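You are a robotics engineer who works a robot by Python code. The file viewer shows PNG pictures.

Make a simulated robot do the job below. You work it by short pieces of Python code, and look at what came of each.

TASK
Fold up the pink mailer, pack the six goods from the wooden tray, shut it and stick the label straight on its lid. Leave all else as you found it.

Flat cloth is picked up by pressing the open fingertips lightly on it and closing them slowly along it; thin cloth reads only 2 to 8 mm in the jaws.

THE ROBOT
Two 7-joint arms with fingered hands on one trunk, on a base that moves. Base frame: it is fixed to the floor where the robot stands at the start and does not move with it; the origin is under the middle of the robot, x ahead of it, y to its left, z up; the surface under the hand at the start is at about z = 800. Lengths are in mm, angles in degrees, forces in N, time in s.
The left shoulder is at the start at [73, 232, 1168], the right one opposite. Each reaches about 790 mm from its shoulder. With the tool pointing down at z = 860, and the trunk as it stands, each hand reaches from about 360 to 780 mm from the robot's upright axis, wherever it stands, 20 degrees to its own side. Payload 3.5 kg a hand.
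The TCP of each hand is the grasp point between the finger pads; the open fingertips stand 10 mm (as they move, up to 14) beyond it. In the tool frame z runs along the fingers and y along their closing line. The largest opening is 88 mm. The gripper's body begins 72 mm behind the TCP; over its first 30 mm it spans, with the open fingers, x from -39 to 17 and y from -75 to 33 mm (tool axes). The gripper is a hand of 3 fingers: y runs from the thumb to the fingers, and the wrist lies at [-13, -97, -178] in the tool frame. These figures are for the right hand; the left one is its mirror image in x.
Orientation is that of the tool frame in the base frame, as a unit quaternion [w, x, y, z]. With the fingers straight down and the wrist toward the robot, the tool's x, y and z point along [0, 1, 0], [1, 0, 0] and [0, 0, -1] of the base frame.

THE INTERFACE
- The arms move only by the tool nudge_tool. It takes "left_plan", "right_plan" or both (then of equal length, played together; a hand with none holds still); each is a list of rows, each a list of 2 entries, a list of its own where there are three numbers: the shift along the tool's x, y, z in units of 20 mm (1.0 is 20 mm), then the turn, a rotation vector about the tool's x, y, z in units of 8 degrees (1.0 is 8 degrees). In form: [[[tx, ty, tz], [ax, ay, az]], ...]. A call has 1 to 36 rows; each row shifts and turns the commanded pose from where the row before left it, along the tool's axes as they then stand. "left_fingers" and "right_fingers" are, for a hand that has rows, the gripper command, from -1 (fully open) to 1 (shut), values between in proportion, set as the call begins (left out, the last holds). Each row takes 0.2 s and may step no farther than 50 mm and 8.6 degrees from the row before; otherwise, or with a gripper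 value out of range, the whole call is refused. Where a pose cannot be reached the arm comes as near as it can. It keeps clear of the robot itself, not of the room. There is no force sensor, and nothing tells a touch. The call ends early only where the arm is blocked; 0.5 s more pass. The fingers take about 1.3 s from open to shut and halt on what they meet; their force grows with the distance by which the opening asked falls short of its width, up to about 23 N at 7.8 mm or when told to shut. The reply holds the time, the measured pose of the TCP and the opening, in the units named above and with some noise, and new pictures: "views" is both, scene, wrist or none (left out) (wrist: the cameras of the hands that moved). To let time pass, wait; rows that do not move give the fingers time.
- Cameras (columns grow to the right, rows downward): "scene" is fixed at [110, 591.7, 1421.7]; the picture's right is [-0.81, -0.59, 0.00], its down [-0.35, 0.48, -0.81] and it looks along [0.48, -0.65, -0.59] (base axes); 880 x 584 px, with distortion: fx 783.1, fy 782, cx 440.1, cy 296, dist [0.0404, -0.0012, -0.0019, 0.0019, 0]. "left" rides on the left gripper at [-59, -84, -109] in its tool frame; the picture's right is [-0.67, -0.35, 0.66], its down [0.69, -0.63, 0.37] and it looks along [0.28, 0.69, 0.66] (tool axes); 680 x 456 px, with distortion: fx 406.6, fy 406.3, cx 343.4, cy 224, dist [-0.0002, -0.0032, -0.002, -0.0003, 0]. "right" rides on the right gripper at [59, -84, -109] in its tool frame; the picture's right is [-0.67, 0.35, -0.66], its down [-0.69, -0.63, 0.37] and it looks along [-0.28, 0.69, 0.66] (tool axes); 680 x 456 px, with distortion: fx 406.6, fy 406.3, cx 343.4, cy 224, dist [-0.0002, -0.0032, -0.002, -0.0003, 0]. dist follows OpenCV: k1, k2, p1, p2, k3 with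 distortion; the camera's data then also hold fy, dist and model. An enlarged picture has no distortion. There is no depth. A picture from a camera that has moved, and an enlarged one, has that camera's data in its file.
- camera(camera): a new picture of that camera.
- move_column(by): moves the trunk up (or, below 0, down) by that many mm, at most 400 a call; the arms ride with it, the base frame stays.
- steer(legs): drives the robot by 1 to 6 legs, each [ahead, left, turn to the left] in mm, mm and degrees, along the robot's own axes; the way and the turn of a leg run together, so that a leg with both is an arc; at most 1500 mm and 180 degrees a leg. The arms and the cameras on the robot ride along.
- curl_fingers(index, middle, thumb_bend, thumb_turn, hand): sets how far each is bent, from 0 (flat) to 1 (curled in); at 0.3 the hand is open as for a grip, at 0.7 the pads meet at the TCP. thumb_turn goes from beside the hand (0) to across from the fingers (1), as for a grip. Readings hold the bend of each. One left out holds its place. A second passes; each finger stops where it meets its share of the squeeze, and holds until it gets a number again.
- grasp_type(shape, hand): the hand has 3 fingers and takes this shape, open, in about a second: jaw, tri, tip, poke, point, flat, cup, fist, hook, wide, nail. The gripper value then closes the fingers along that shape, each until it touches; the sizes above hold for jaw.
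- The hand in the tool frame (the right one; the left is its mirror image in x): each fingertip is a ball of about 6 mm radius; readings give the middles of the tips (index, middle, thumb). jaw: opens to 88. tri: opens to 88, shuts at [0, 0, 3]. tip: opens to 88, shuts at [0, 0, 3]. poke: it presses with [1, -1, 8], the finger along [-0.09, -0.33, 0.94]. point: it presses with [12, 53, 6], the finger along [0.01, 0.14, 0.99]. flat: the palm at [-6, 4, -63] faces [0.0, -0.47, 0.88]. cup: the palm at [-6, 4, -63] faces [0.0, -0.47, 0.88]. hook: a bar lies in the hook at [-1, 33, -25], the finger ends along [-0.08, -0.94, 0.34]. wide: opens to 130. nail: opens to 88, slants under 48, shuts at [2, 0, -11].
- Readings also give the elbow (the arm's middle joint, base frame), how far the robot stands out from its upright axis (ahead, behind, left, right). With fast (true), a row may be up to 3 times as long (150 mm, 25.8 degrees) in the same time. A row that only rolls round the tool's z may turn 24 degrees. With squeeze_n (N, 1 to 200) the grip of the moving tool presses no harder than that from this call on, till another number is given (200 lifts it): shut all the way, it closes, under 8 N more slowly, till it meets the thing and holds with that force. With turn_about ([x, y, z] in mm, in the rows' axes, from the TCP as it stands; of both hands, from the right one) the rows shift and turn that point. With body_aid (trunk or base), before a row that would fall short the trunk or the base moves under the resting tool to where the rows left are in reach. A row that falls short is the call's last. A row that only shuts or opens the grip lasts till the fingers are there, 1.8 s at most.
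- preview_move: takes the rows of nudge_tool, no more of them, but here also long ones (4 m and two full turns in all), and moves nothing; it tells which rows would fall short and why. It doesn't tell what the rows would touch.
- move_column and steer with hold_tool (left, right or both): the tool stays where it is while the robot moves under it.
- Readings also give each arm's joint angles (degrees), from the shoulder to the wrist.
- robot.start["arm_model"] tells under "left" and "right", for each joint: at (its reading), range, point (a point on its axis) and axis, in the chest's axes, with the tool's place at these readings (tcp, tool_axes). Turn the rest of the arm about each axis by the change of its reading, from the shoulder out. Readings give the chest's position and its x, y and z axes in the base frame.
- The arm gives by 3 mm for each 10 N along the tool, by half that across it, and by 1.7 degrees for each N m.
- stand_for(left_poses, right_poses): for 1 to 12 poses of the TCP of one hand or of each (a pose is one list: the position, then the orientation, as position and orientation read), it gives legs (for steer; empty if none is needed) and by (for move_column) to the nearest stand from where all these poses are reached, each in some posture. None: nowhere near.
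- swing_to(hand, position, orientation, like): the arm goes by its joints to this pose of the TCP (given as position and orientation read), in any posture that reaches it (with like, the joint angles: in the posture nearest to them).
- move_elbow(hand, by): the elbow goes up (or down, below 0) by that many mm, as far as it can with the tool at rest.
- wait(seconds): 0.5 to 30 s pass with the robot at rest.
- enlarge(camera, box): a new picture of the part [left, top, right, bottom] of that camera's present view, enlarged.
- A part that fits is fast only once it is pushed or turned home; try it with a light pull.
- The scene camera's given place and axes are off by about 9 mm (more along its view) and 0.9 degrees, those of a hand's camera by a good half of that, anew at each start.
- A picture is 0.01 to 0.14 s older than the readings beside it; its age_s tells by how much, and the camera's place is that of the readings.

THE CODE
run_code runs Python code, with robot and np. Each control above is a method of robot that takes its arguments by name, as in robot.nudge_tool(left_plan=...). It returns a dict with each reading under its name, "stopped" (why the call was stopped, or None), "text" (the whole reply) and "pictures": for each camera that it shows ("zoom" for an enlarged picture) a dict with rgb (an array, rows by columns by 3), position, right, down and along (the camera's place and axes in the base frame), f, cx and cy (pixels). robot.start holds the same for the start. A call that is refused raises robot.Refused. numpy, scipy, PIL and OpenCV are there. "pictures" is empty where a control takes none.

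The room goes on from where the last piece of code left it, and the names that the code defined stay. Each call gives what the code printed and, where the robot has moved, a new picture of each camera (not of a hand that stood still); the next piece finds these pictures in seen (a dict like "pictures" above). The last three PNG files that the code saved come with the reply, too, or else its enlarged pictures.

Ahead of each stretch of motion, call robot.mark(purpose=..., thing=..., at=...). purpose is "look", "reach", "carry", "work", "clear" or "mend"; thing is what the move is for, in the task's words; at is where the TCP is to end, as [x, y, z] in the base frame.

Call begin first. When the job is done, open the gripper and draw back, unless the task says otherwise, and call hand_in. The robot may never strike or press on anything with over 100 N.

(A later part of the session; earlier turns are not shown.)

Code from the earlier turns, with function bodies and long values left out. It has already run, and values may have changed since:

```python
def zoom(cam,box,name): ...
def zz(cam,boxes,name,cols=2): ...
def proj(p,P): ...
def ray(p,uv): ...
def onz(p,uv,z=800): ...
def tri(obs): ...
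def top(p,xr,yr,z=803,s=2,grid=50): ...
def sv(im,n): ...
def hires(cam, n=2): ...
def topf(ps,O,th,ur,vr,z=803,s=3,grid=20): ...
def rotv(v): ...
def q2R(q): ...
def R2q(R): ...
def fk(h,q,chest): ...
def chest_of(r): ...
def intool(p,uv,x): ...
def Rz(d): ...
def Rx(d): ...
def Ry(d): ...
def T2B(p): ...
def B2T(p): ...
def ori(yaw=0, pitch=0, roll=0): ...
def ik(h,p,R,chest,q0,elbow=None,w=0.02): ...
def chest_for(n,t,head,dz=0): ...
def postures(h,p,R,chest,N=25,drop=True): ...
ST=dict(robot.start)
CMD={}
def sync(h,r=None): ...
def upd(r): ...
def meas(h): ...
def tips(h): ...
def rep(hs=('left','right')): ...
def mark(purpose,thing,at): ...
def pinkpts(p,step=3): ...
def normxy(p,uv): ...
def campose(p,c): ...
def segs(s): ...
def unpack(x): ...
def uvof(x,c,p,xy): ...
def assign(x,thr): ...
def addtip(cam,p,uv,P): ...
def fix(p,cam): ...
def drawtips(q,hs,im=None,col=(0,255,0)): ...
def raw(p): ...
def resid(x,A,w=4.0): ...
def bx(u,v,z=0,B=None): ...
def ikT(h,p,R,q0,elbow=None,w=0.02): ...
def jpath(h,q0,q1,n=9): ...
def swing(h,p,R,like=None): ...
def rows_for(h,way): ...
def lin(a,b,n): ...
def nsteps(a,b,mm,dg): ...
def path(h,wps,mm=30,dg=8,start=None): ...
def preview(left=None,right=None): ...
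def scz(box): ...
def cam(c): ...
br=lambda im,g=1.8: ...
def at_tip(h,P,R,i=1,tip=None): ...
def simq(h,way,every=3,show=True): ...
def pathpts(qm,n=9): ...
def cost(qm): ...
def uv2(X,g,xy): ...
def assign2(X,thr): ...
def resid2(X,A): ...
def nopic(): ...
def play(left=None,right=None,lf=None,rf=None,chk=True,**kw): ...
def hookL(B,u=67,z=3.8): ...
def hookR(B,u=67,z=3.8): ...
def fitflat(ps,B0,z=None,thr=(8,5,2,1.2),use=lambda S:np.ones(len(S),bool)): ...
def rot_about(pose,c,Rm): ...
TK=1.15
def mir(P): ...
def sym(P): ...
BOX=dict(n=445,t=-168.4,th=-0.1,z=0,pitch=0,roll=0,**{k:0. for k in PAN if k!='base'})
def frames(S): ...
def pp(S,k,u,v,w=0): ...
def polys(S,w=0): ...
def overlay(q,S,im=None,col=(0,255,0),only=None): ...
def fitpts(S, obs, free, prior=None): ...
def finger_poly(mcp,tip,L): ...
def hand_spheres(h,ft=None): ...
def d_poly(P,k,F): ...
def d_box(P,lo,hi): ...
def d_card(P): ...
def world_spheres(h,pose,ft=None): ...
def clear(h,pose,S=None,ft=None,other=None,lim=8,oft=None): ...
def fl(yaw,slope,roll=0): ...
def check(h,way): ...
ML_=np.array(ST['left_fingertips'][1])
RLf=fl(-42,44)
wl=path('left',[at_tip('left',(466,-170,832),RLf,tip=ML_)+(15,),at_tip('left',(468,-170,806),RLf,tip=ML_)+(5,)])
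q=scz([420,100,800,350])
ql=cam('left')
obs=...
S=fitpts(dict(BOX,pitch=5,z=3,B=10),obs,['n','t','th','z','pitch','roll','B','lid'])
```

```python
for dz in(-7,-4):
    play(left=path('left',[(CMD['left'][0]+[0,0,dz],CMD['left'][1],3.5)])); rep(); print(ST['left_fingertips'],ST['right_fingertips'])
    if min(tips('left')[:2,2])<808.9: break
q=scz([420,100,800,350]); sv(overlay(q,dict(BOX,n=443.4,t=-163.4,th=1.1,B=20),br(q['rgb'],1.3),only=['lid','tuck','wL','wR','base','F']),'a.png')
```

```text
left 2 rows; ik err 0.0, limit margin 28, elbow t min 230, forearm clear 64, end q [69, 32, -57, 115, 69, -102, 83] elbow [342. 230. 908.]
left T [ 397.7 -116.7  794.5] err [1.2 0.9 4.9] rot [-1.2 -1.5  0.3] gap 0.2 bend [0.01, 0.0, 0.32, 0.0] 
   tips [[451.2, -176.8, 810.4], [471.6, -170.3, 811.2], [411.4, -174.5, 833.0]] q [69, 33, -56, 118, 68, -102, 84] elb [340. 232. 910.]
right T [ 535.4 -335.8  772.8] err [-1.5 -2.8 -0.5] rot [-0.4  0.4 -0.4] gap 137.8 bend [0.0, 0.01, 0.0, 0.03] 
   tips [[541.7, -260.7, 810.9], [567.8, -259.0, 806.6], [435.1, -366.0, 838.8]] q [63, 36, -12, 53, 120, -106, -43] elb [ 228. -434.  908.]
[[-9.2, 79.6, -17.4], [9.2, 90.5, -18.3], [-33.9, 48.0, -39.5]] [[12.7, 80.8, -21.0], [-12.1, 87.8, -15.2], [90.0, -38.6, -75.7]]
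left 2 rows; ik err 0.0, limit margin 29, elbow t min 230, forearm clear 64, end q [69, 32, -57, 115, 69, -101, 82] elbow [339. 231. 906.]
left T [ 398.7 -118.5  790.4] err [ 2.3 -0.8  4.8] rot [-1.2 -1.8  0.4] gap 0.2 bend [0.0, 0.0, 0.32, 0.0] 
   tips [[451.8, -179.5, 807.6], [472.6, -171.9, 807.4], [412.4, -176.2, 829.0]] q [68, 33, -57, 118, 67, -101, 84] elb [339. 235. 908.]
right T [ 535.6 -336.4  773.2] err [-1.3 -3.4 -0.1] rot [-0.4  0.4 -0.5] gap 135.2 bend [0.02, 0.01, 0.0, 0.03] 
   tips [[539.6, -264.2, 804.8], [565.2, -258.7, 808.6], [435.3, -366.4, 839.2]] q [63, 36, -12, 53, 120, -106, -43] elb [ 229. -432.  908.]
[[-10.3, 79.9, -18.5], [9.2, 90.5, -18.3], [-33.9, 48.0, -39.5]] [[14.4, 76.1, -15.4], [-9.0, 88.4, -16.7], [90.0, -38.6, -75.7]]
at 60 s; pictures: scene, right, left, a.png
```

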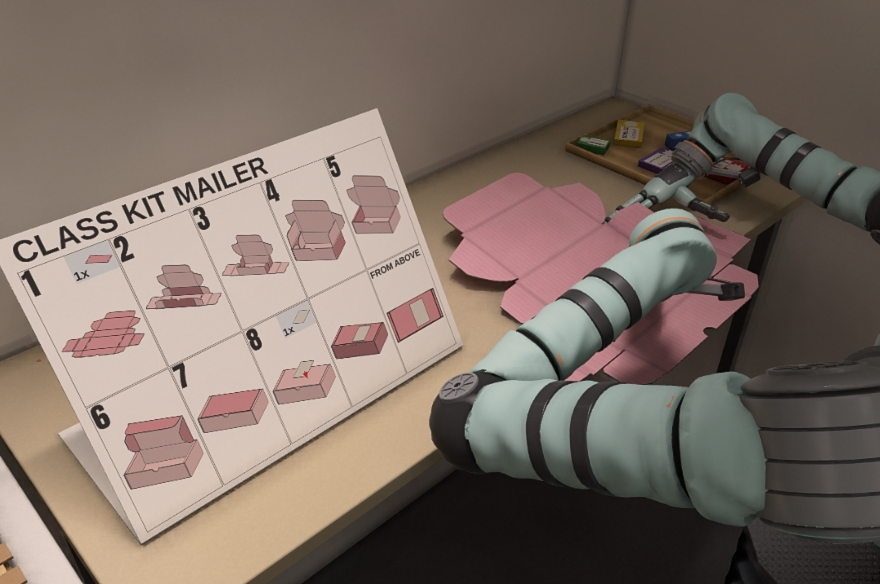

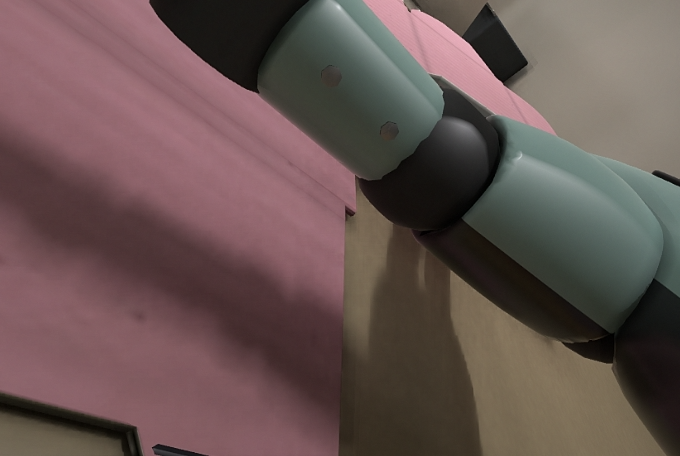

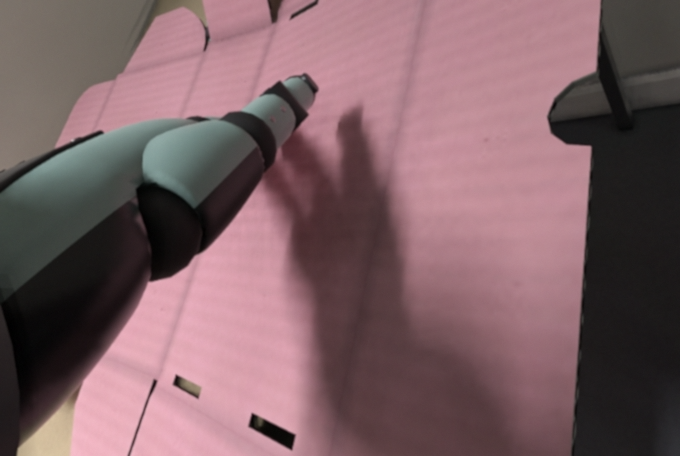

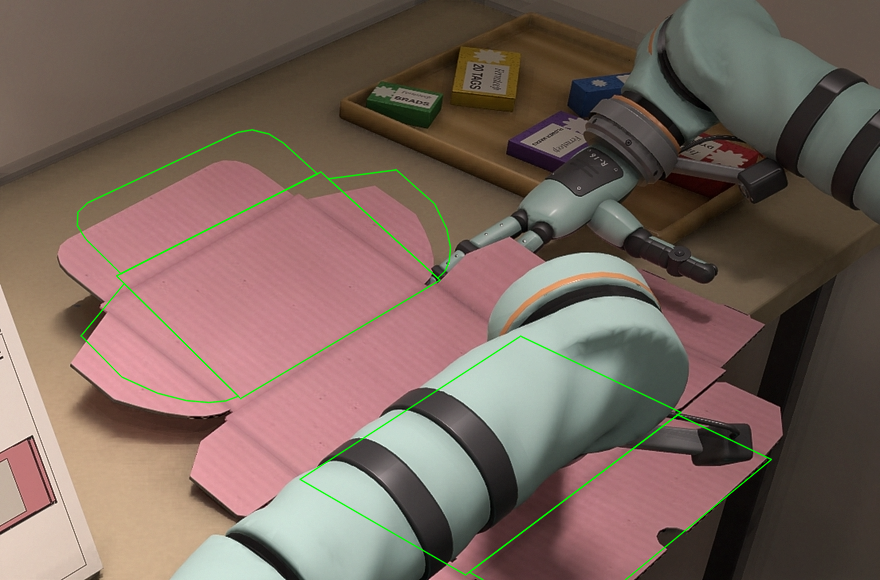

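```python
ql=cam('left'); qr=cam('right')
obs=[(ql,(187,386),'base',29.8,101.9,TK),(ql,(272,432),'base',-29.8,101.9,TK),(ql,(591,146),'F',-117.7,10,TK),(ql,(600,72),'F',-117.7,-10,TK),(ql,(156,380),'B',59.5,105,TK),
(q,(375,186),'wR',202.8,-149.1,TK),(q,(70,365),'wL',202.8,149.1,TK),(q,(765,324),'iR',-50.8,-235.4,TK),(q,(190,478),'eBL',99.5,157.6,TK),(q,(101,305),'lid',227.5,96.5,TK),(q,(298,194),'lid',227.5,-96.5,TK),(q,(511,238),'eBR',99.5,-157.6,TK),(qr,(345,207),'sR',54.2,-169.5,TK)]
S=fitpts(dict(BOX,pitch=0,z=0,B=15),obs,['n','t','th','z','pitch','roll','B','lid','eBR'])
q2=scz([580,170,700,250])
sv(np.hstack([overlay(q,S),drawtips(q2,['right'],br(q2['rgb'],1.4))[:q['rgb'].shape[0]]]),'a.png')
```

```text
{'n': 443.0, 't': -160.7, 'th': 3.0, 'z': -0.2, 'pitch': 0.2, 'roll': -0.3, 'B': 14.0, 'lid': -1.0, 'eBR': 36.0} res [1.1 0.4 1.  0.8 0.4 0.8 0.9 1.2 0.9 0.3 0.6 0.4 0.6]
at 61 s; pictures: a.png
```

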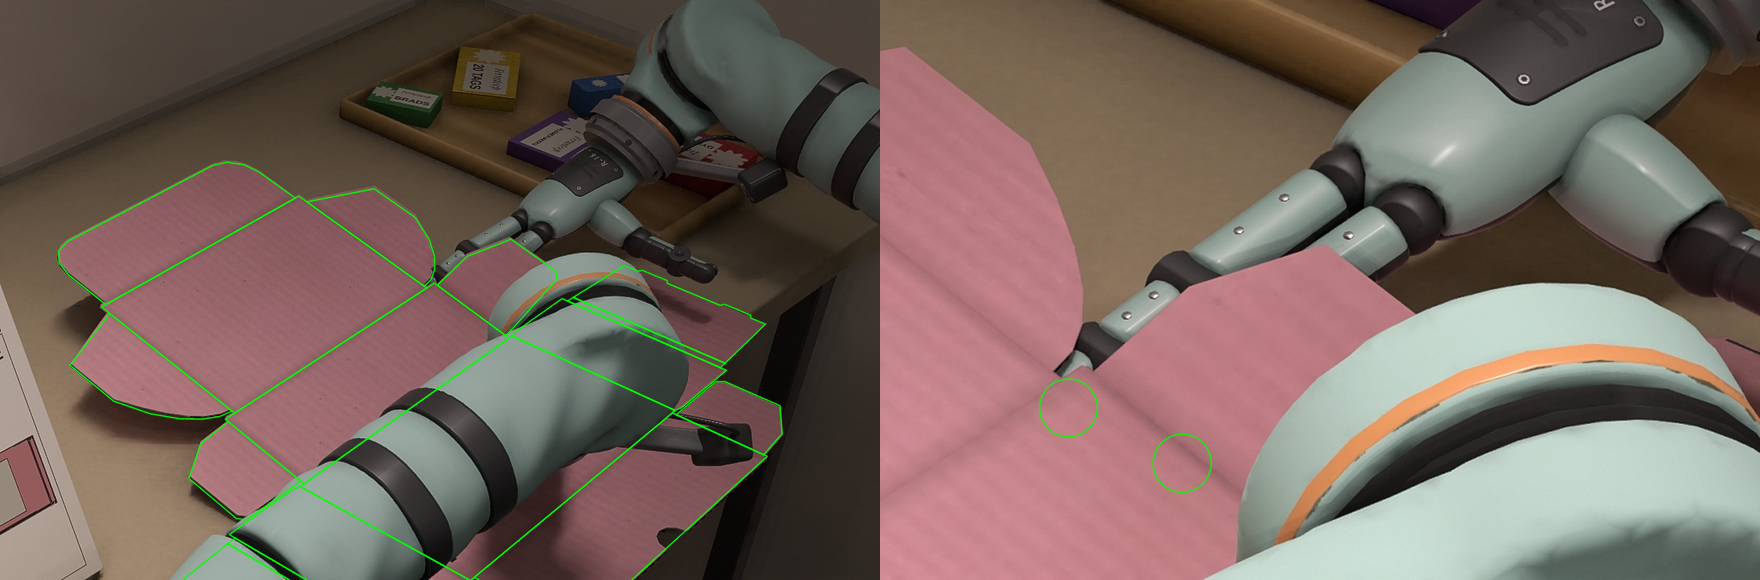

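```python
BOX.update(n=443,t=-160.7,th=3.0,B=14,eBR=36)
IR=np.array([9.5,81.5,-20.9]); FT_R=[[9.5,81.5,-20.9],[-9.4,89.6,-16.2],[90,-38.6,-75.7]]
def wallB(ang,off=-8.0):
    v=np.interp(ang,[20,28,40,60],[-102,-96,-90,-89]); yaw=np.interp(ang,[20,35,50,70,100],[77,82,87,93,97]); sl=np.interp(ang,[20,35,50,100],[27,22,19,16])
    return at_tip('right',pp(dict(BOX,B=ang),'B',104,v,off),fl(yaw,sl),tip=IR)
wr=path('right',[wallB(a)+(5,) for a in(26,31,36,42,48,54,60,66)])
for a in(26,36,48,66,100,125): print(a,(wallB(a)[0]+wallB(a)[1]@IR).round(0),clear('right',wallB(a),dict(BOX,B=a,eBR=36),ft=FT_R,other=CMD['left'],lim=4),'| L:',clear('left',meas('left'),dict(BOX,B=a),lim=8))
mark('work','pink mailer',wr[-1][0])
play(right=wr); rep(); print(ST['right_fingertips'])
q=scz([420,70,800,320]); sv(overlay(q,dict(BOX,B=60),br(q['rgb'],1.3),only=['lid','tuck','wL','wR','B','eBL','eBR']),'a.png')
```

```text
26 [ 551. -253.  814.] index/B -3, middle/B 3, index/eBR -3, middle/eBR 4, middle/wR -3 | L: index/table 2, middle/table 1, index/base -0, middle/base -1
36 [ 547. -247.  822.] index/B -5, middle/B 4, index/eBR -4, middle/wR -2 | L: index/table 2, middle/table 1, index/base -0, middle/base -1
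48 [ 542. -245.  830.] index/B -4, index/eBR -4, middle/wR 2 | L: index/table 2, middle/table 1, index/base -0, middle/base -1
66 [ 531. -245.  841.] index/B -2, index/eBR -2 | L: index/table 2, middle/table 1, index/base -0, middle/base -1
100 [ 504. -247.  849.] index/B 1, index/eBR 3 | L: index/table 2, middle/table 1, index/base -0, middle/base -1
125 [ 484. -248.  844.] index/B 1, index/eBR 4 | L: index/table 2, middle/table 1, index/base -0, middle/base -1, wrist/lid -2, wrist/tuck -11, wrist/wL 1
right 10 rows; ik err 5.2, limit margin 0, elbow t min -422, forearm clear 53, end q [84, 32, -47, 11, 164, -119, -68] elbow [ 290. -375.  985.]
Traceback (most recent call last):
  File "code45", line 10, in <module>
    play(right=wr); rep(); print(ST['right_fingertips'])
    ~~~~^^^^^^^^^^
  File "code28", line 11, in play
    if chk and not all([check(h,w) for h,w in W.items()]): raise RuntimeError('path check failed')
                                                           ^^^^^^^^^^^^^^^^^^^^^^^^^^^^^^^^^^^^^^^
RuntimeError: path check failed
at 61 s; pictures: none, as the robot has not moved
```

```python
def wallB(ang,off=-9.0):
    v=np.interp(ang,[20,28,40,60],[-102,-96,-90,-89]); yaw=np.interp(ang,[20,35,50,70,100],[77,79,80,82,88]); sl=np.interp(ang,[20,35,50,100],[27,23,20,17])
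    return at_tip('right',pp(dict(BOX,B=ang),'B',104,v,off),fl(yaw,sl),tip=IR)
wr=path('right',[wallB(a)+(6,) for a in(26,31,36,42,48,54,60,66)])
for a in(48,66,100,125): print(a,clear('right',wallB(a),dict(BOX,B=a,eBR=36),ft=FT_R,other=CMD['left'],lim=4))
play(right=wr); rep(); print(ST['right_fingertips'])
q=scz([420,70,800,320]); sv(overlay(q,dict(BOX,B=60),br(q['rgb'],1.3),only=['lid','tuck','wL','wR','B','eBL','eBR']),'a.png')
```

```text
48 index/B -4, index/eBR -5, middle/wR 2
66 index/B -4, index/eBR -4
100 index/B 1, index/eBR 1
125 index/B 2, index/eBR 3
right 9 rows; ik err 0.0, limit margin 34, elbow t min -422, forearm clear 54, end q [65, 34, -9, 47, 130, -112, -47] elbow [ 238. -419.  912.]
left T [ 399.1 -118.3  790.3] err [ 2.7 -0.6  4.7] rot [-1.7 -1.9  0.7] gap 0.2 bend [0.0, 0.01, 0.32, 0.0] 
   tips [[452.9, -179.3, 811.3], [469.0, -172.5, 807.2], [412.9, -175.7, 829.4]] q [68, 33, -56, 118, 66, -101, 84] elb [336. 235. 906.]
right T [ 533.2 -317.2  788.3] err [ 1.8 -3.6 -2. ] rot [ 0.   0.  -0.6] gap 133.7 bend [0.09, 0.0, 0.0, 0.03] 
   tips [[528.4, -253.6, 828.9], [557.9, -243.1, 842.4], [434.3, -366.5, 844.1]] q [64, 34, -9, 49, 130, -112, -46] elb [ 232. -425.  908.]
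[[14.7, 72.8, -14.4], [-12.8, 91.7, -21.3], [90.0, -38.6, -75.7]]
at 64 s; pictures: scene, right, a.png
```

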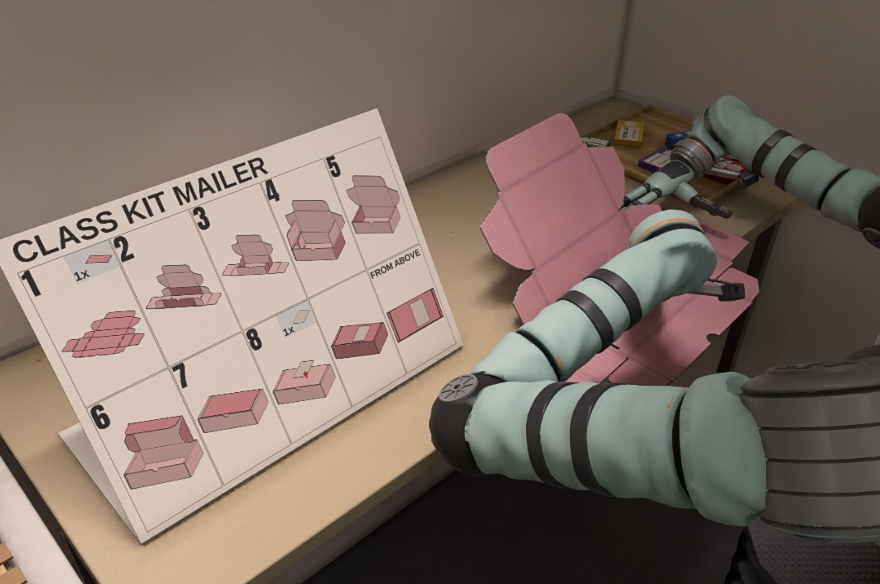

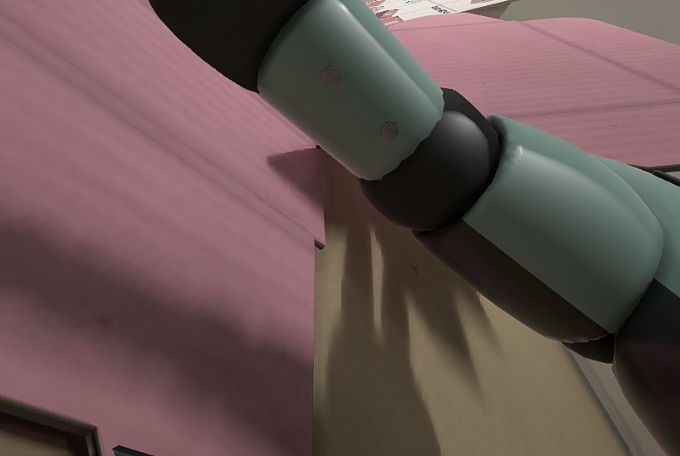

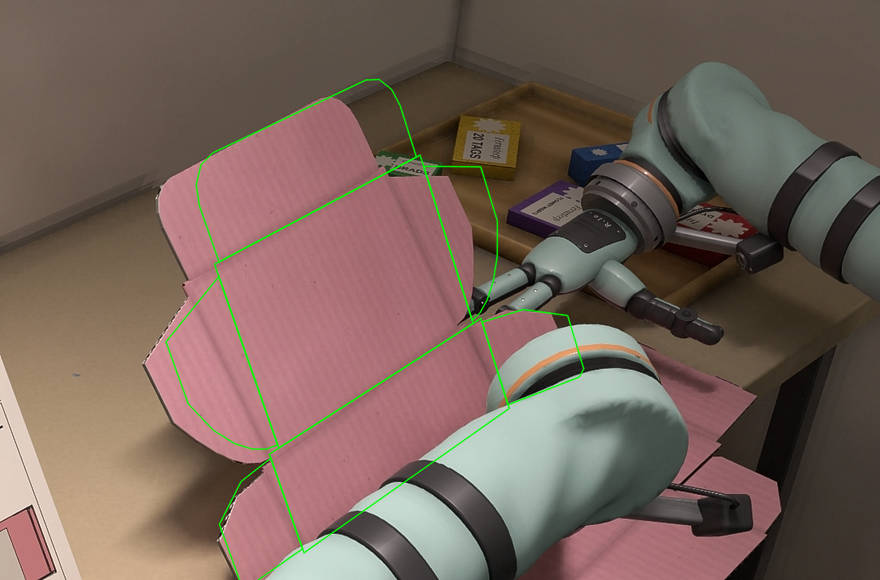

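```python
ql=cam('left'); qr=cam('right')
obs=[(q,(449,176),'wR',202.8,-149.1,TK),(q,(146,365),'wL',202.8,149.1,TK),(q,(757,395),'iR',-50.8,-235.4,TK),(q,(220,541),'eBL',99.5,157.6,TK),(q,(184,283),'lid',227.5,96.5,TK),(q,(380,169),'lid',227.5,-96.5,TK),(q,(552,314),'eBR',99.5,-157.6,TK),(qr,(315,240),'sR',54.2,-169.5,TK),(q,(777,482),'eFR',-99.5,-157.6,TK),(q,(721,444),'oR',-58.3,-169.5,TK),(q,(270,461),'lid',120,96.5,TK)]
S=fitpts(dict(BOX,B=50),obs,['n','t','th','pitch','roll','B','lid','eBR'])
sv(np.hstack([overlay(q,S),np.pad(overlay(ql,S),((0,q['rgb'].shape[0]-456),(0,0),(0,0)))]),'a.png')
```

```text
{'n': 435.2, 't': -151.8, 'th': 5.1, 'pitch': 2.3, 'roll': -0.4, 'B': 51.8, 'lid': -2.5, 'eBR': 32.6} res [1.  1.5 1.4 1.2 1.8 2.1 0.4 4.  0.3 1.1 0.8]
at 64 s; pictures: a.png
```

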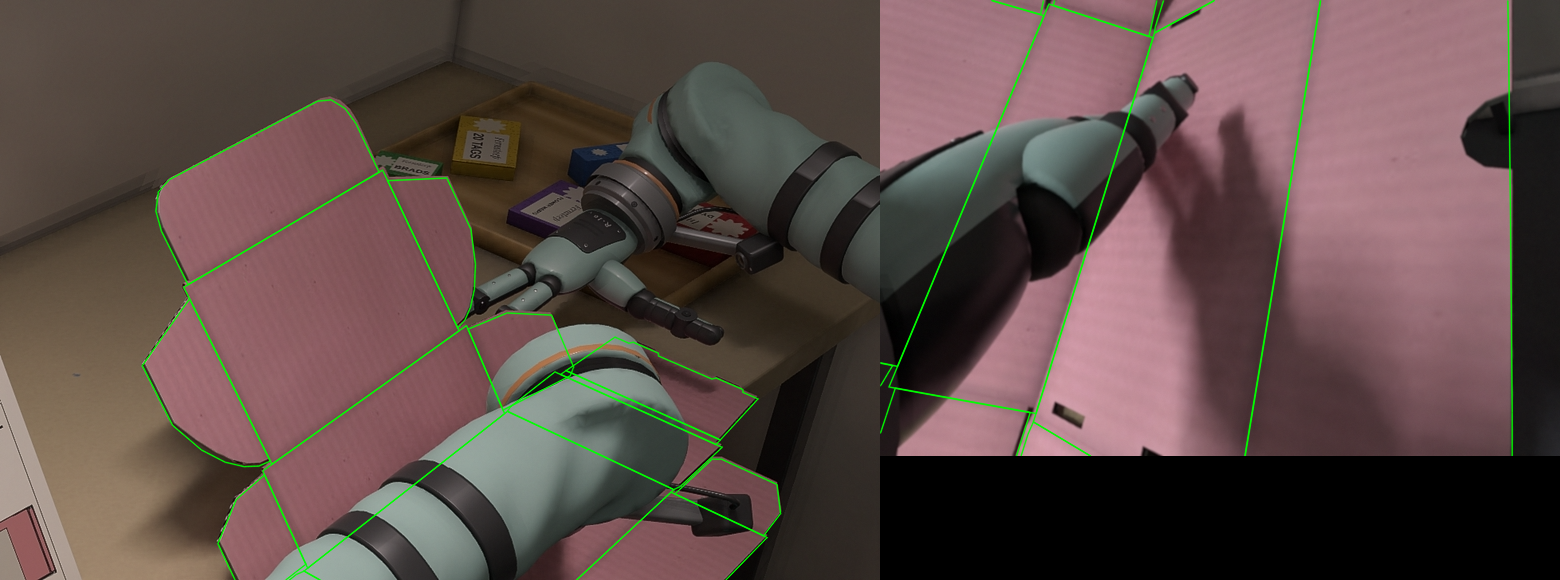

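```python
BOX.update(n=435.2,t=-151.8,th=5.1,B=52,eBR=33)
RLf2=fl(-28,33)
zc=(CMD['left'][0]+CMD['left'][1]@ML_)[2]; print(zc)
tgt=at_tip('left',(496,-205,zc-1.5),RLf2,tip=ML_)
for a in(90,110,120,130): print(a,clear('left',(tgt[0]+[0,0,8],tgt[1]),dict(BOX,n=443,B=a),other=CMD['right'],lim=6))
wl=path('left',[tgt],mm=9,dg=3)
mark('work','pink mailer',tgt[0])
play(left=wl); rep()
def look(S,box=[420,70,800,320],only=None,second='left'):
    global q,ql,qr
    q=scz(box); ql=cam('left'); qr=cam('right'); sv(overlay(q,S,br(q['rgb'],1.3),only=only),'a.png')
look(BOX,only=['lid','tuck','wL','wR','B','eBL','eBR','eFR','iR'])
```

```text
795.0
90 index/table 2, middle/table -1, index/base 0, middle/base -3, middle/B 4
110 index/table 2, middle/table -1, index/base 0, middle/base -3, middle/B 2
120 index/table 2, middle/table -1, index/base 0, middle/base -3, middle/B -1
130 index/table 2, middle/table -1, index/base 0, middle/base -3, middle/B -5, middle/lid 3, wrist/lid 5, wrist/tuck -7
left 7 rows; ik err 0.0, limit margin 30, elbow t min 177, forearm clear 53, end q [67, 21, -62, 107, 47, -103, 97] elbow [326. 177. 877.]
left T [ 416.4 -173.6  774.4] err [-0.5 -0.4  7. ] rot [-0.9 -2.5  0.3] gap 0.2 bend [0.0, 0.0, 0.32, 0.0] 
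   tips [[478.1, -217.7, 810.5], [498.0, -199.2, 806.5], [435.9, -222.4, 821.9]] q [66, 21, -62, 109, 45, -105, 99] elb [329. 178. 877.]
right T [ 531.8 -315.5  790.1] err [ 0.4 -1.9 -0.2] rot [-0.1  0.3 -0.5] gap 142.4 bend [0.0, 0.0, 0.0, 0.03] 
   tips [[537.0, -245.9, 845.1], [553.2, -241.4, 837.5], [433.2, -364.7, 846.4]] q [64, 34, -9, 49, 130, -112, -46] elb [ 235. -421.  909.]
at 66 s; pictures: scene, left, a.png
```

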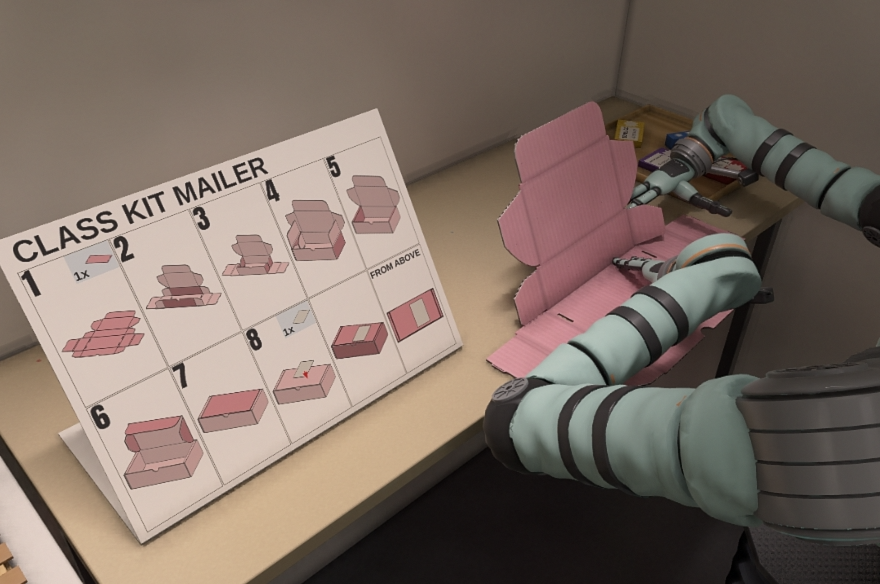

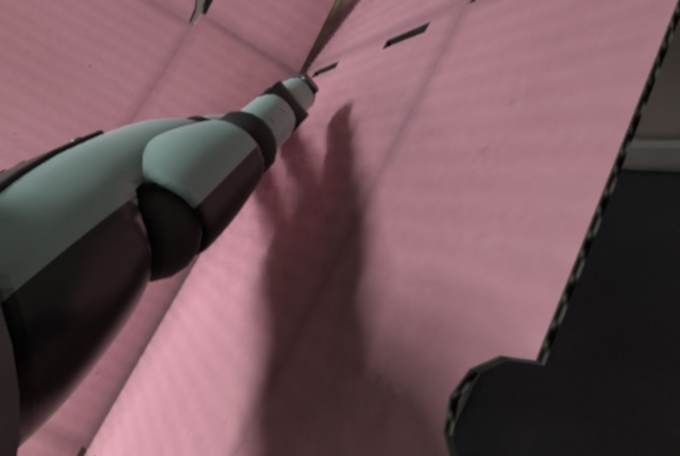

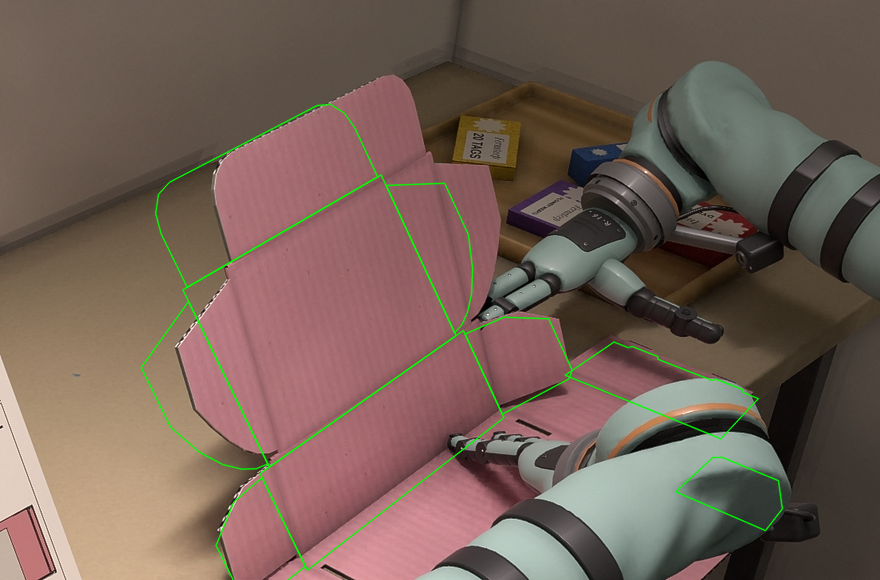

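```python
obs=[(q,(488,165),'wR',202.8,-149.1,TK),(q,(178,349),'wL',202.8,149.1,TK),(q,(221,533),'eBL',99.5,157.6,TK),(q,(227,266),'lid',227.5,96.5,TK),(q,(430,151),'lid',227.5,-96.5,TK),(q,(559,319),'eBR',99.5,-157.6,TK),(q,(531,428),'base',29.8,-101.9,TK),(q,(617,343),'iR',50.8,-235.4,TK),(q,(276,452),'lid',120,96.5,TK),(ql,(326,69),'base',29.8,-101.9,TK),(ql,(406,36),'base',-29.8,-101.9,TK),(ql,(537,360),'F',-117.7,-10,TK)]
S=fitpts(dict(BOX,B=70),obs,['n','t','th','pitch','roll','B','lid','eBR'])
sv(drawtips(q,['right','left'],overlay(q,S)),'a.png')
```

```text
{'n': 443.3, 't': -154.8, 'th': 3.9, 'pitch': -0.8, 'roll': 0.1, 'B': 64.9, 'lid': 1.5, 'eBR': 28.9} res [1.4 1.3 1.5 0.8 2.5 0.9 2.5 4.4 1.3 0.3 1.  1.4]
at 66 s; pictures: a.png
```

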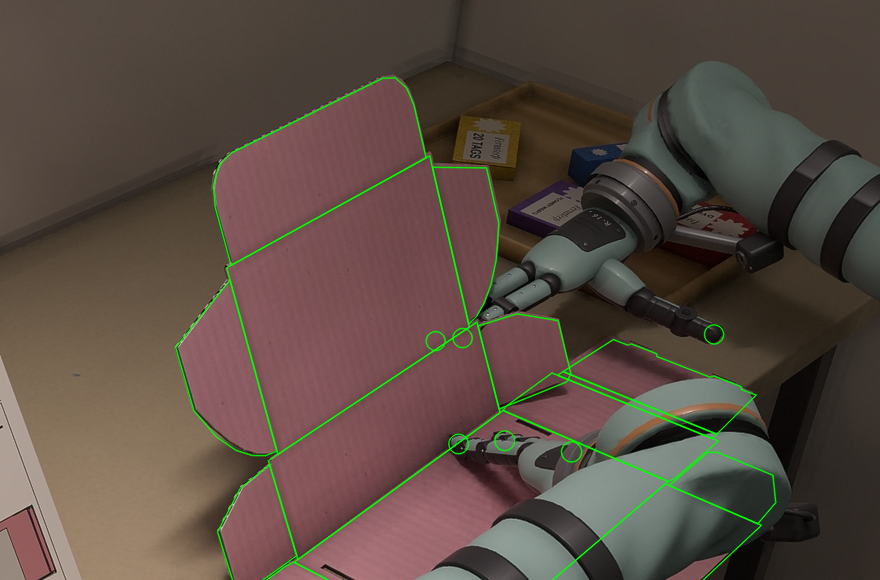

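```python
BOX.update(n=443.3,t=-154.8,th=3.9,B=65,eBR=29)
def wallB(ang,off=-7.0,r=45):
    return at_tip('right',pp(dict(BOX,B=ang),'B',57+r,-86,off),fl(np.interp(ang,[65,100],[84,92]),np.interp(ang,[65,100],[18,14])),tip=IR)
wr=path('right',[wallB(a)+(7,) for a in(72,79,86,93,100,107,113)])
for a in(72,90,113): print(a,clear('right',wallB(a),dict(BOX,B=a),ft=FT_R,other=CMD['left'],lim=4))
mark('work','pink mailer',wr[-1][0])
play(right=wr); rep()
look(dict(BOX,B=105),only=['lid','tuck','wL','wR','B','eBL','eBR','eFR','iR'])
```

```text
72 index/B -5, index/eBR -4
90 index/B -2, index/eBR -2
113 index/B -0, index/eBR 0
right 8 rows; ik err 0.0, limit margin 23, elbow t min -414, forearm clear 49, end q [66, 32, -9, 42, 141, -125, -48] elbow [ 243. -411.  914.]
left T [ 415.8 -174.   773.5] err [-1.1 -0.8  6.1] rot [-1.  -2.  -0.4] gap 80.6 bend [0.01, 0.0, 0.32, 0.0] 
   tips [[478.1, -217.8, 807.1], [493.5, -210.2, 806.4], [435.1, -223.0, 820.8]] q [66, 21, -62, 109, 45, -104, 98] elb [321. 180. 876.]
right T [ 507.7 -299.8  794.5] err [1.1 0.4 5.1] rot [ 0.6  0.5 -0.7] gap 142.5 bend [0.0, 0.0, 0.0, 0.03] 
   tips [[503.9, -236.8, 850.0], [516.0, -228.3, 849.3], [419.7, -371.1, 844.5]] q [65, 33, -9, 45, 142, -124, -46] elb [ 238. -416.  908.]
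at 68 s; pictures: scene, right, left, a.png
```

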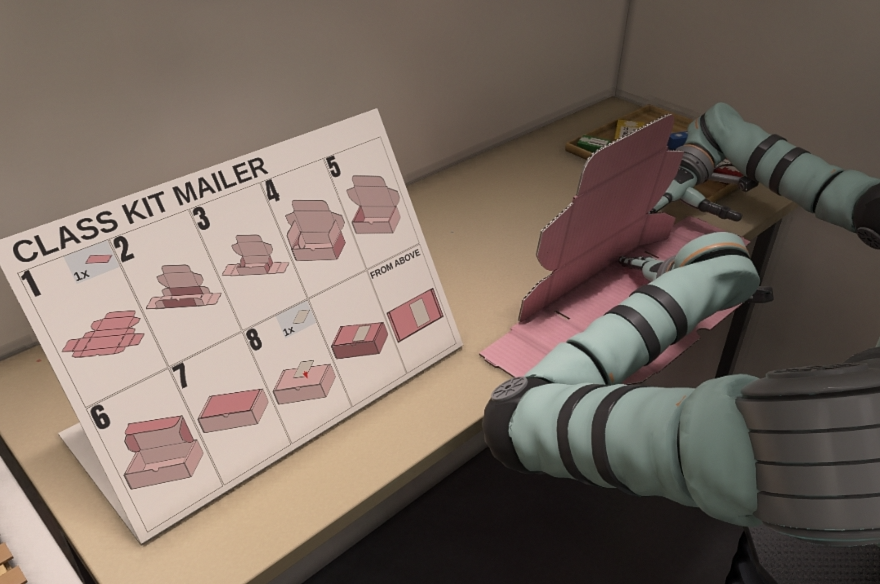

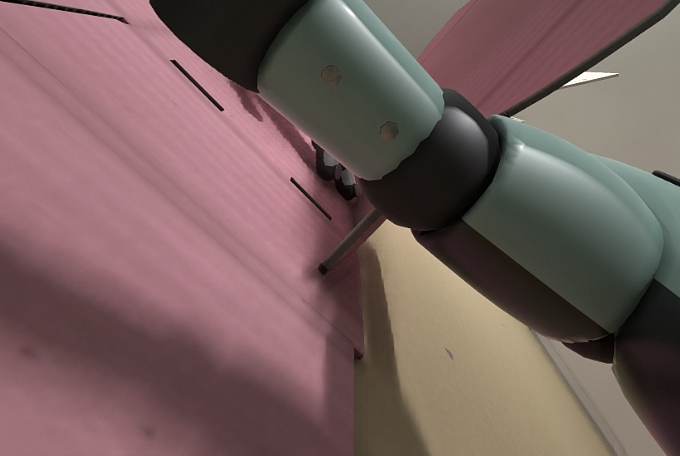

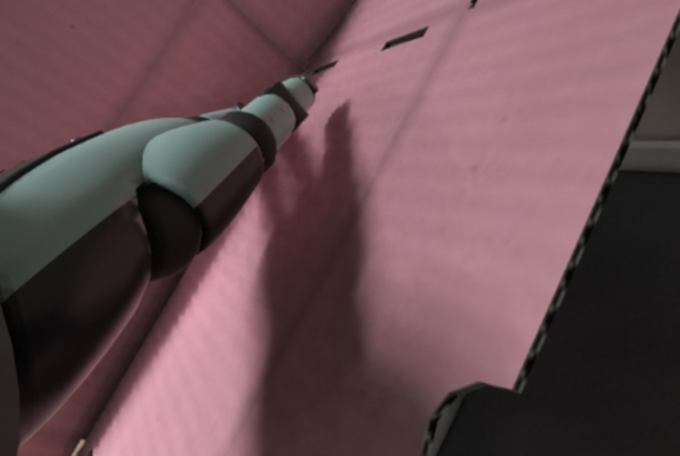

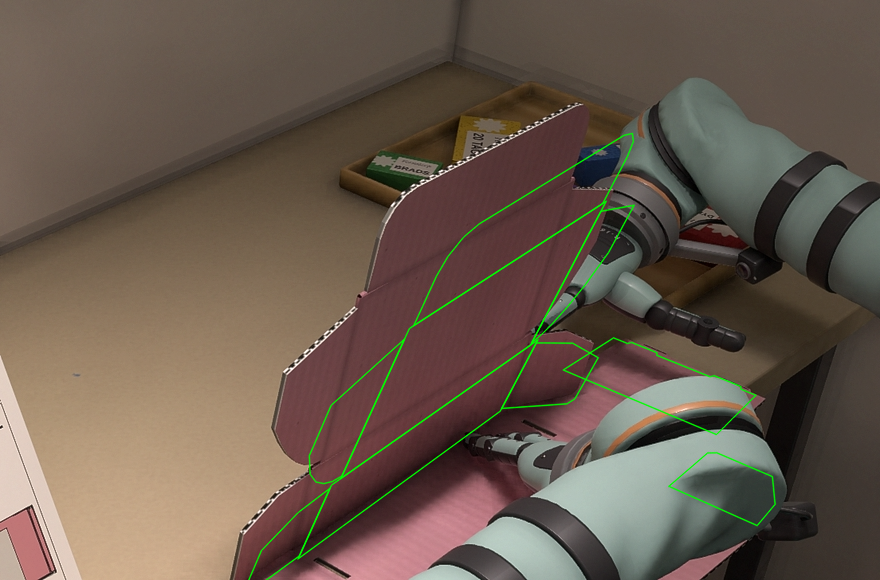

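```python
obs=[(q,(612,189),'wR',202.8,-149.1,TK),(q,(287,375),'wL',202.8,149.1,TK),(q,(243,532),'eBL',99.5,157.6,TK),(q,(361,297),'lid',227.5,96.5,TK),(q,(573,179),'lid',227.5,-96.5,TK),(q,(540,428),'base',29.8,-101.9,TK),(q,(331,569),'base',29.8,101.9,TK),(q,(765,402),'iR',-50.8,-235.4,TK),(q,(320,464),'lid',120,96.5,TK),(ql,(326,67),'base',29.8,-101.9,TK),(ql,(405,39),'base',-29.8,-101.9,TK),(ql,(514,390),'F',-117.7,-10,TK)]
S=fitpts(dict(BOX,B=97),obs,['n','t','th','B','lid'])
BOX.update({k:S[k] for k in('n','t','th')})
play(right=path('right',[wallB(a)+(8,) for a in(95,80,68)])); rep()
look(dict(BOX,B=80),only=['lid','tuck','wL','wR','B','eBL','eBR','eFR','iR'])
```

```text
{'n': 445.5, 't': -155.0, 'th': 1.4, 'B': 95.8, 'lid': 0.6} res [0.3 0.7 1.4 0.4 0.5 0.3 0.9 1.8 2.5 1.8 1.  1.9]
right 4 rows; ik err 0.0, limit margin 24, elbow t min -410, forearm clear 49, end q [67, 32, -9, 41, 132, -115, -50] elbow [ 247. -410.  921.]
left T [ 414.3 -175.1  774.1] err [-2.6 -1.9  6.7] rot [-0.7 -1.8 -0.8] gap 0.1 bend [0.0, 0.0, 0.32, 0.0] 
   tips [[476.7, -220.7, 807.9], [494.5, -207.9, 806.8], [433.4, -224.5, 821.1]] q [67, 21, -62, 108, 46, -103, 97] elb [323. 178. 877.]
right T [ 530.  -307.1  788.2] err [-1.2 -0.9 -0.3] rot [ 0.2  0.  -0. ] gap 143.3 bend [0.03, 0.0, 0.0, 0.03] 
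   tips [[536.4, -243.6, 836.6], [547.2, -233.6, 838.5], [434.3, -364.1, 842.3]] q [66, 33, -9, 45, 132, -115, -48] elb [ 242. -415.  911.]
at 70 s; pictures: scene, right, left, a.png
```

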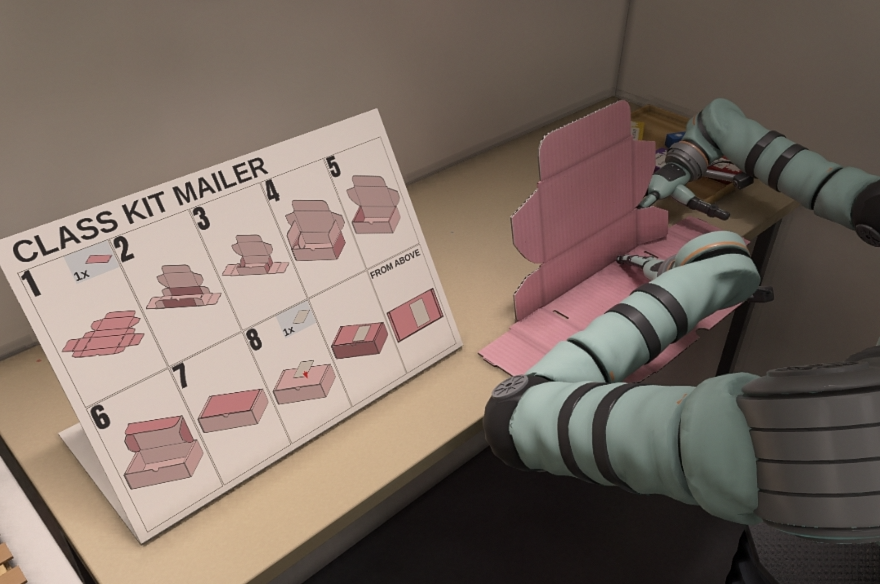

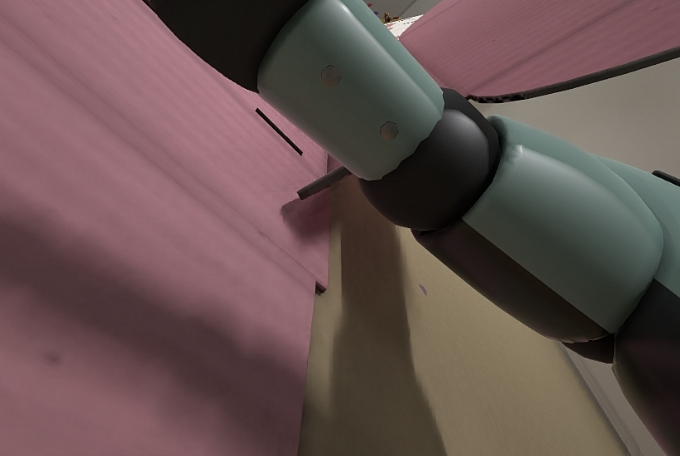

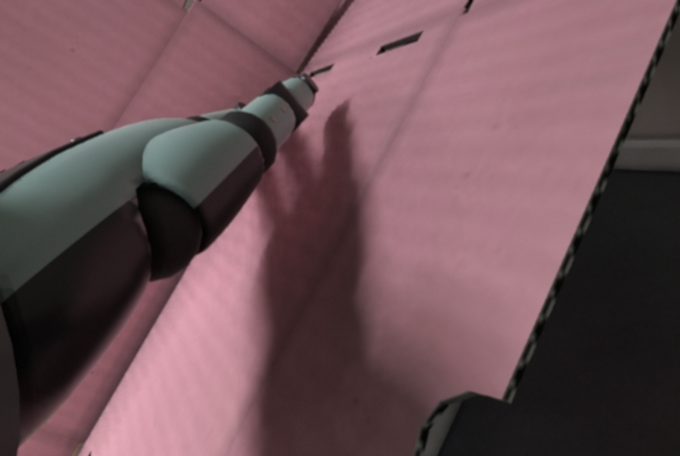

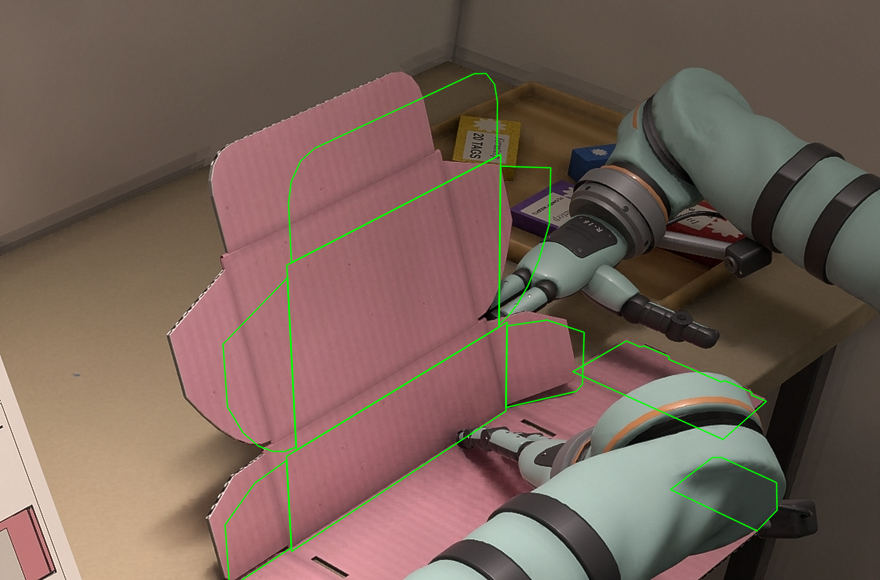

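```python
obs=[(q,(503,164),'wR',202.8,-149.1,TK),(q,(171,337),'wL',202.8,149.1,TK),(q,(210,519),'eBL',99.5,157.6,TK),(q,(223,256),'lid',227.5,96.5,TK),(q,(439,149),'lid',227.5,-96.5,TK),(q,(539,428),'base',29.8,-101.9,TK),(q,(329,565),'base',29.8,101.9,TK),(q,(271,444),'lid',120,96.5,TK),(q,(567,319),'eBR',99.5,-157.6,TK),(ql,(322,69),'base',29.8,-101.9,TK),(ql,(401,43),'base',-29.8,-101.9,TK),(ql,(505,400),'F',-117.7,-10,TK)]
S=fitpts(dict(BOX,B=68),obs,['n','t','th','B','lid','eBR'])
print(clear('right',meas('right'),S,lim=10), ST['right_fingertips'])
q2=scz([610,170,700,230]); sv(np.hstack([overlay(q,S),drawtips(q2,['right'],br(q2['rgb'],1.4))[:q['rgb'].shape[0]]]),'a.png')
```

```text
{'n': 447.2, 't': -155.5, 'th': 1.1, 'B': 65.0, 'lid': 0.8, 'eBR': 28.2} res [2.  1.7 0.7 1.3 1.1 0.5 1.1 2.3 0.2 0.9 0.3 1.4]
index/B -3, middle/B 5, index/lid 5, middle/lid 7, index/eBR -3, middle/eBR 6, index/wR 4, middle/wR 3 [[-0.4, 77.9, -18.9], [-10.2, 88.7, -16.3], [90.0, -38.6, -75.7]]
at 70 s; pictures: a.png
```

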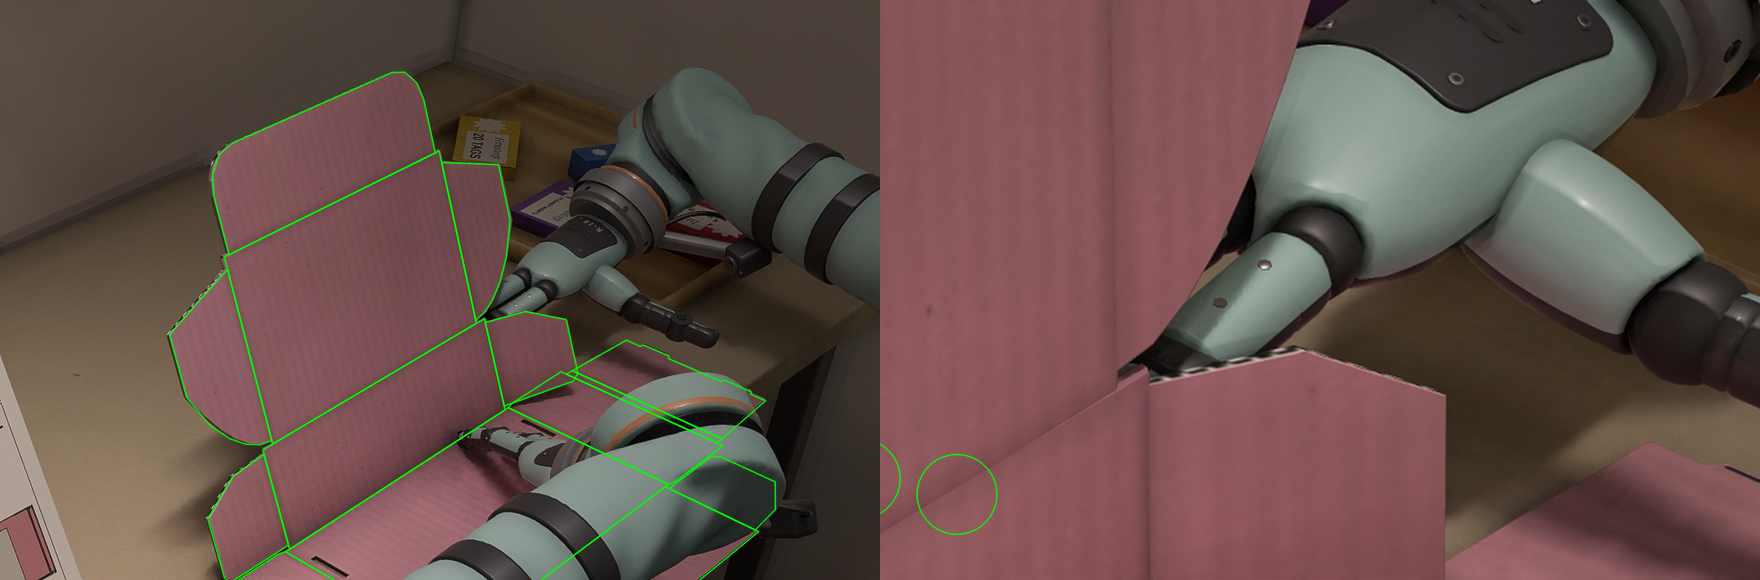

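```python
BOX.update({k:S[k] for k in('n','t','th')})
def wallB(ang,off=-7.0,r=45):
    return at_tip('right',pp(dict(BOX,B=ang),'B',57+r,-86,off),fl(np.interp(ang,[45,65,100],[80,83,92]),np.interp(ang,[45,65,100],[20,18,14])),tip=IR)
play(right=path('right',[wallB(a)+(8,) for a in(55,42)])); rep(['right']); print(ST['right_fingertips'])
look(dict(BOX,B=55),only=['lid','tuck','wL','wR','B','eBL','eBR'])
```

```text
right 3 rows; ik err 0.0, limit margin 36, elbow t min -413, forearm clear 53, end q [66, 32, -9, 43, 126, -109, -50] elbow [ 245. -411.  914.]
right T [ 540.2 -310.   777.1] err [-1.2 -1.2  0. ] rot [-0.   0.2 -0.1] gap 133.8 bend [0.01, 0.0, 0.0, 0.03] 
   tips [[534.2, -241.2, 822.0], [562.7, -235.6, 824.1], [440.8, -356.4, 834.3]] q [65, 32, -9, 46, 126, -109, -48] elb [ 241. -416.  911.]
[[18.2, 78.3, -18.1], [-8.9, 88.9, -16.3], [90.0, -38.6, -75.7]]
at 72 s; pictures: scene, right, a.png
```

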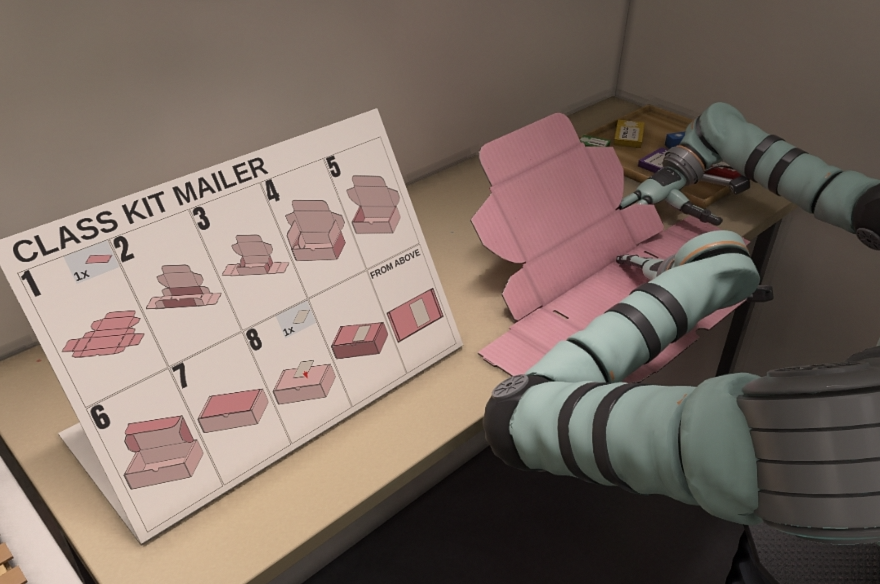

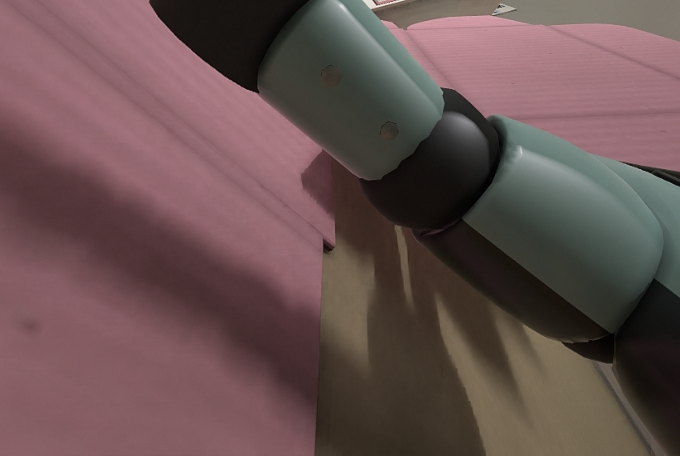

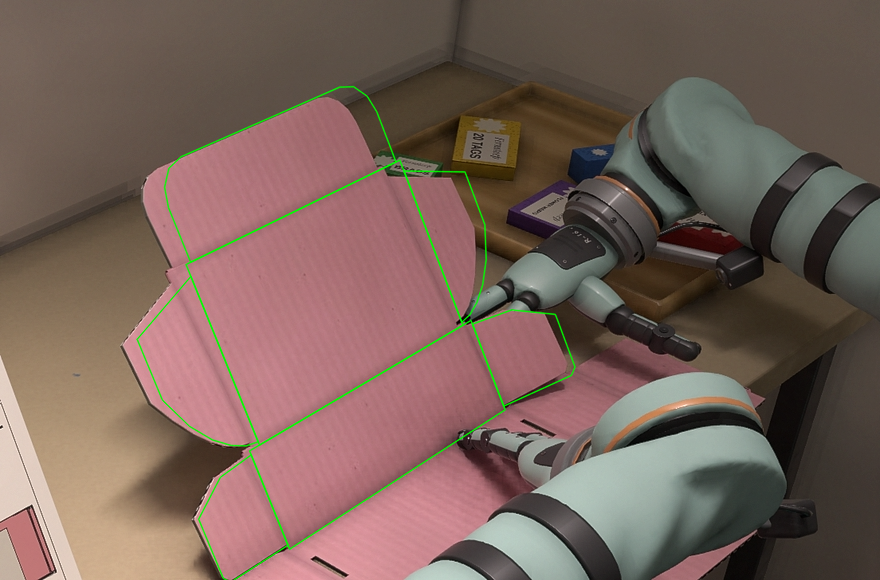

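```python
obs=[(q,(450,177),'wR',202.8,-149.1,TK),(q,(124,346),'wL',202.8,149.1,TK),(q,(195,519),'eBL',99.5,157.6,TK),(q,(167,270),'lid',227.5,96.5,TK),(q,(380,169),'lid',227.5,-96.5,TK),(q,(539,428),'base',29.8,-101.9,TK),(q,(329,565),'base',29.8,101.9,TK),(q,(250,445),'lid',120,96.5,TK),(q,(544,313),'eBR',99.5,-157.6,TK)]
S=fitpts(dict(BOX,B=50),obs,['n','t','th','B','lid','eBR'])
for i in range(3):
    r=upd(robot.wait(seconds=0.5)); print(ST['time'],ST['right_fingertips'],ST['left_fingertips'][:2],clear('right',meas('right'),S,lim=6))
q=scz([420,70,800,320]); sv(overlay(q,S),'a.png')
```

```text
{'n': 447.1, 't': -155.3, 'th': 1.1, 'B': 48.6, 'lid': 0.9, 'eBR': 21.8} res [0.9 1.4 0.7 1.  1.1 0.3 1.1 1.1 0.1]
72.4 [[4.4, 82.5, -22.8], [-8.9, 88.9, -16.3], [90.0, -38.6, -75.7]] [[-8.2, 80.9, -20.1], [8.6, 88.9, -17.9]] index/B -2, index/eBR -3, palm/eBR 2, middle/wR 4
73.1 [[12.9, 80.0, -21.3], [-8.9, 88.9, -16.3], [90.0, -38.6, -75.7]] [[-8.8, 79.5, -20.9], [8.6, 88.9, -17.9]] index/B -7, index/eBR -8, palm/eBR 2, middle/wR 3
73.8 [[7.7, 80.6, -20.2], [-8.9, 88.9, -16.3], [90.0, -38.6, -75.7]] [[-10.6, 81.0, -20.9], [9.5, 89.7, -17.3]] index/B -2, index/eBR -3, palm/eBR 3, middle/wR 4
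at 74 s; pictures: scene, left, a.png
```

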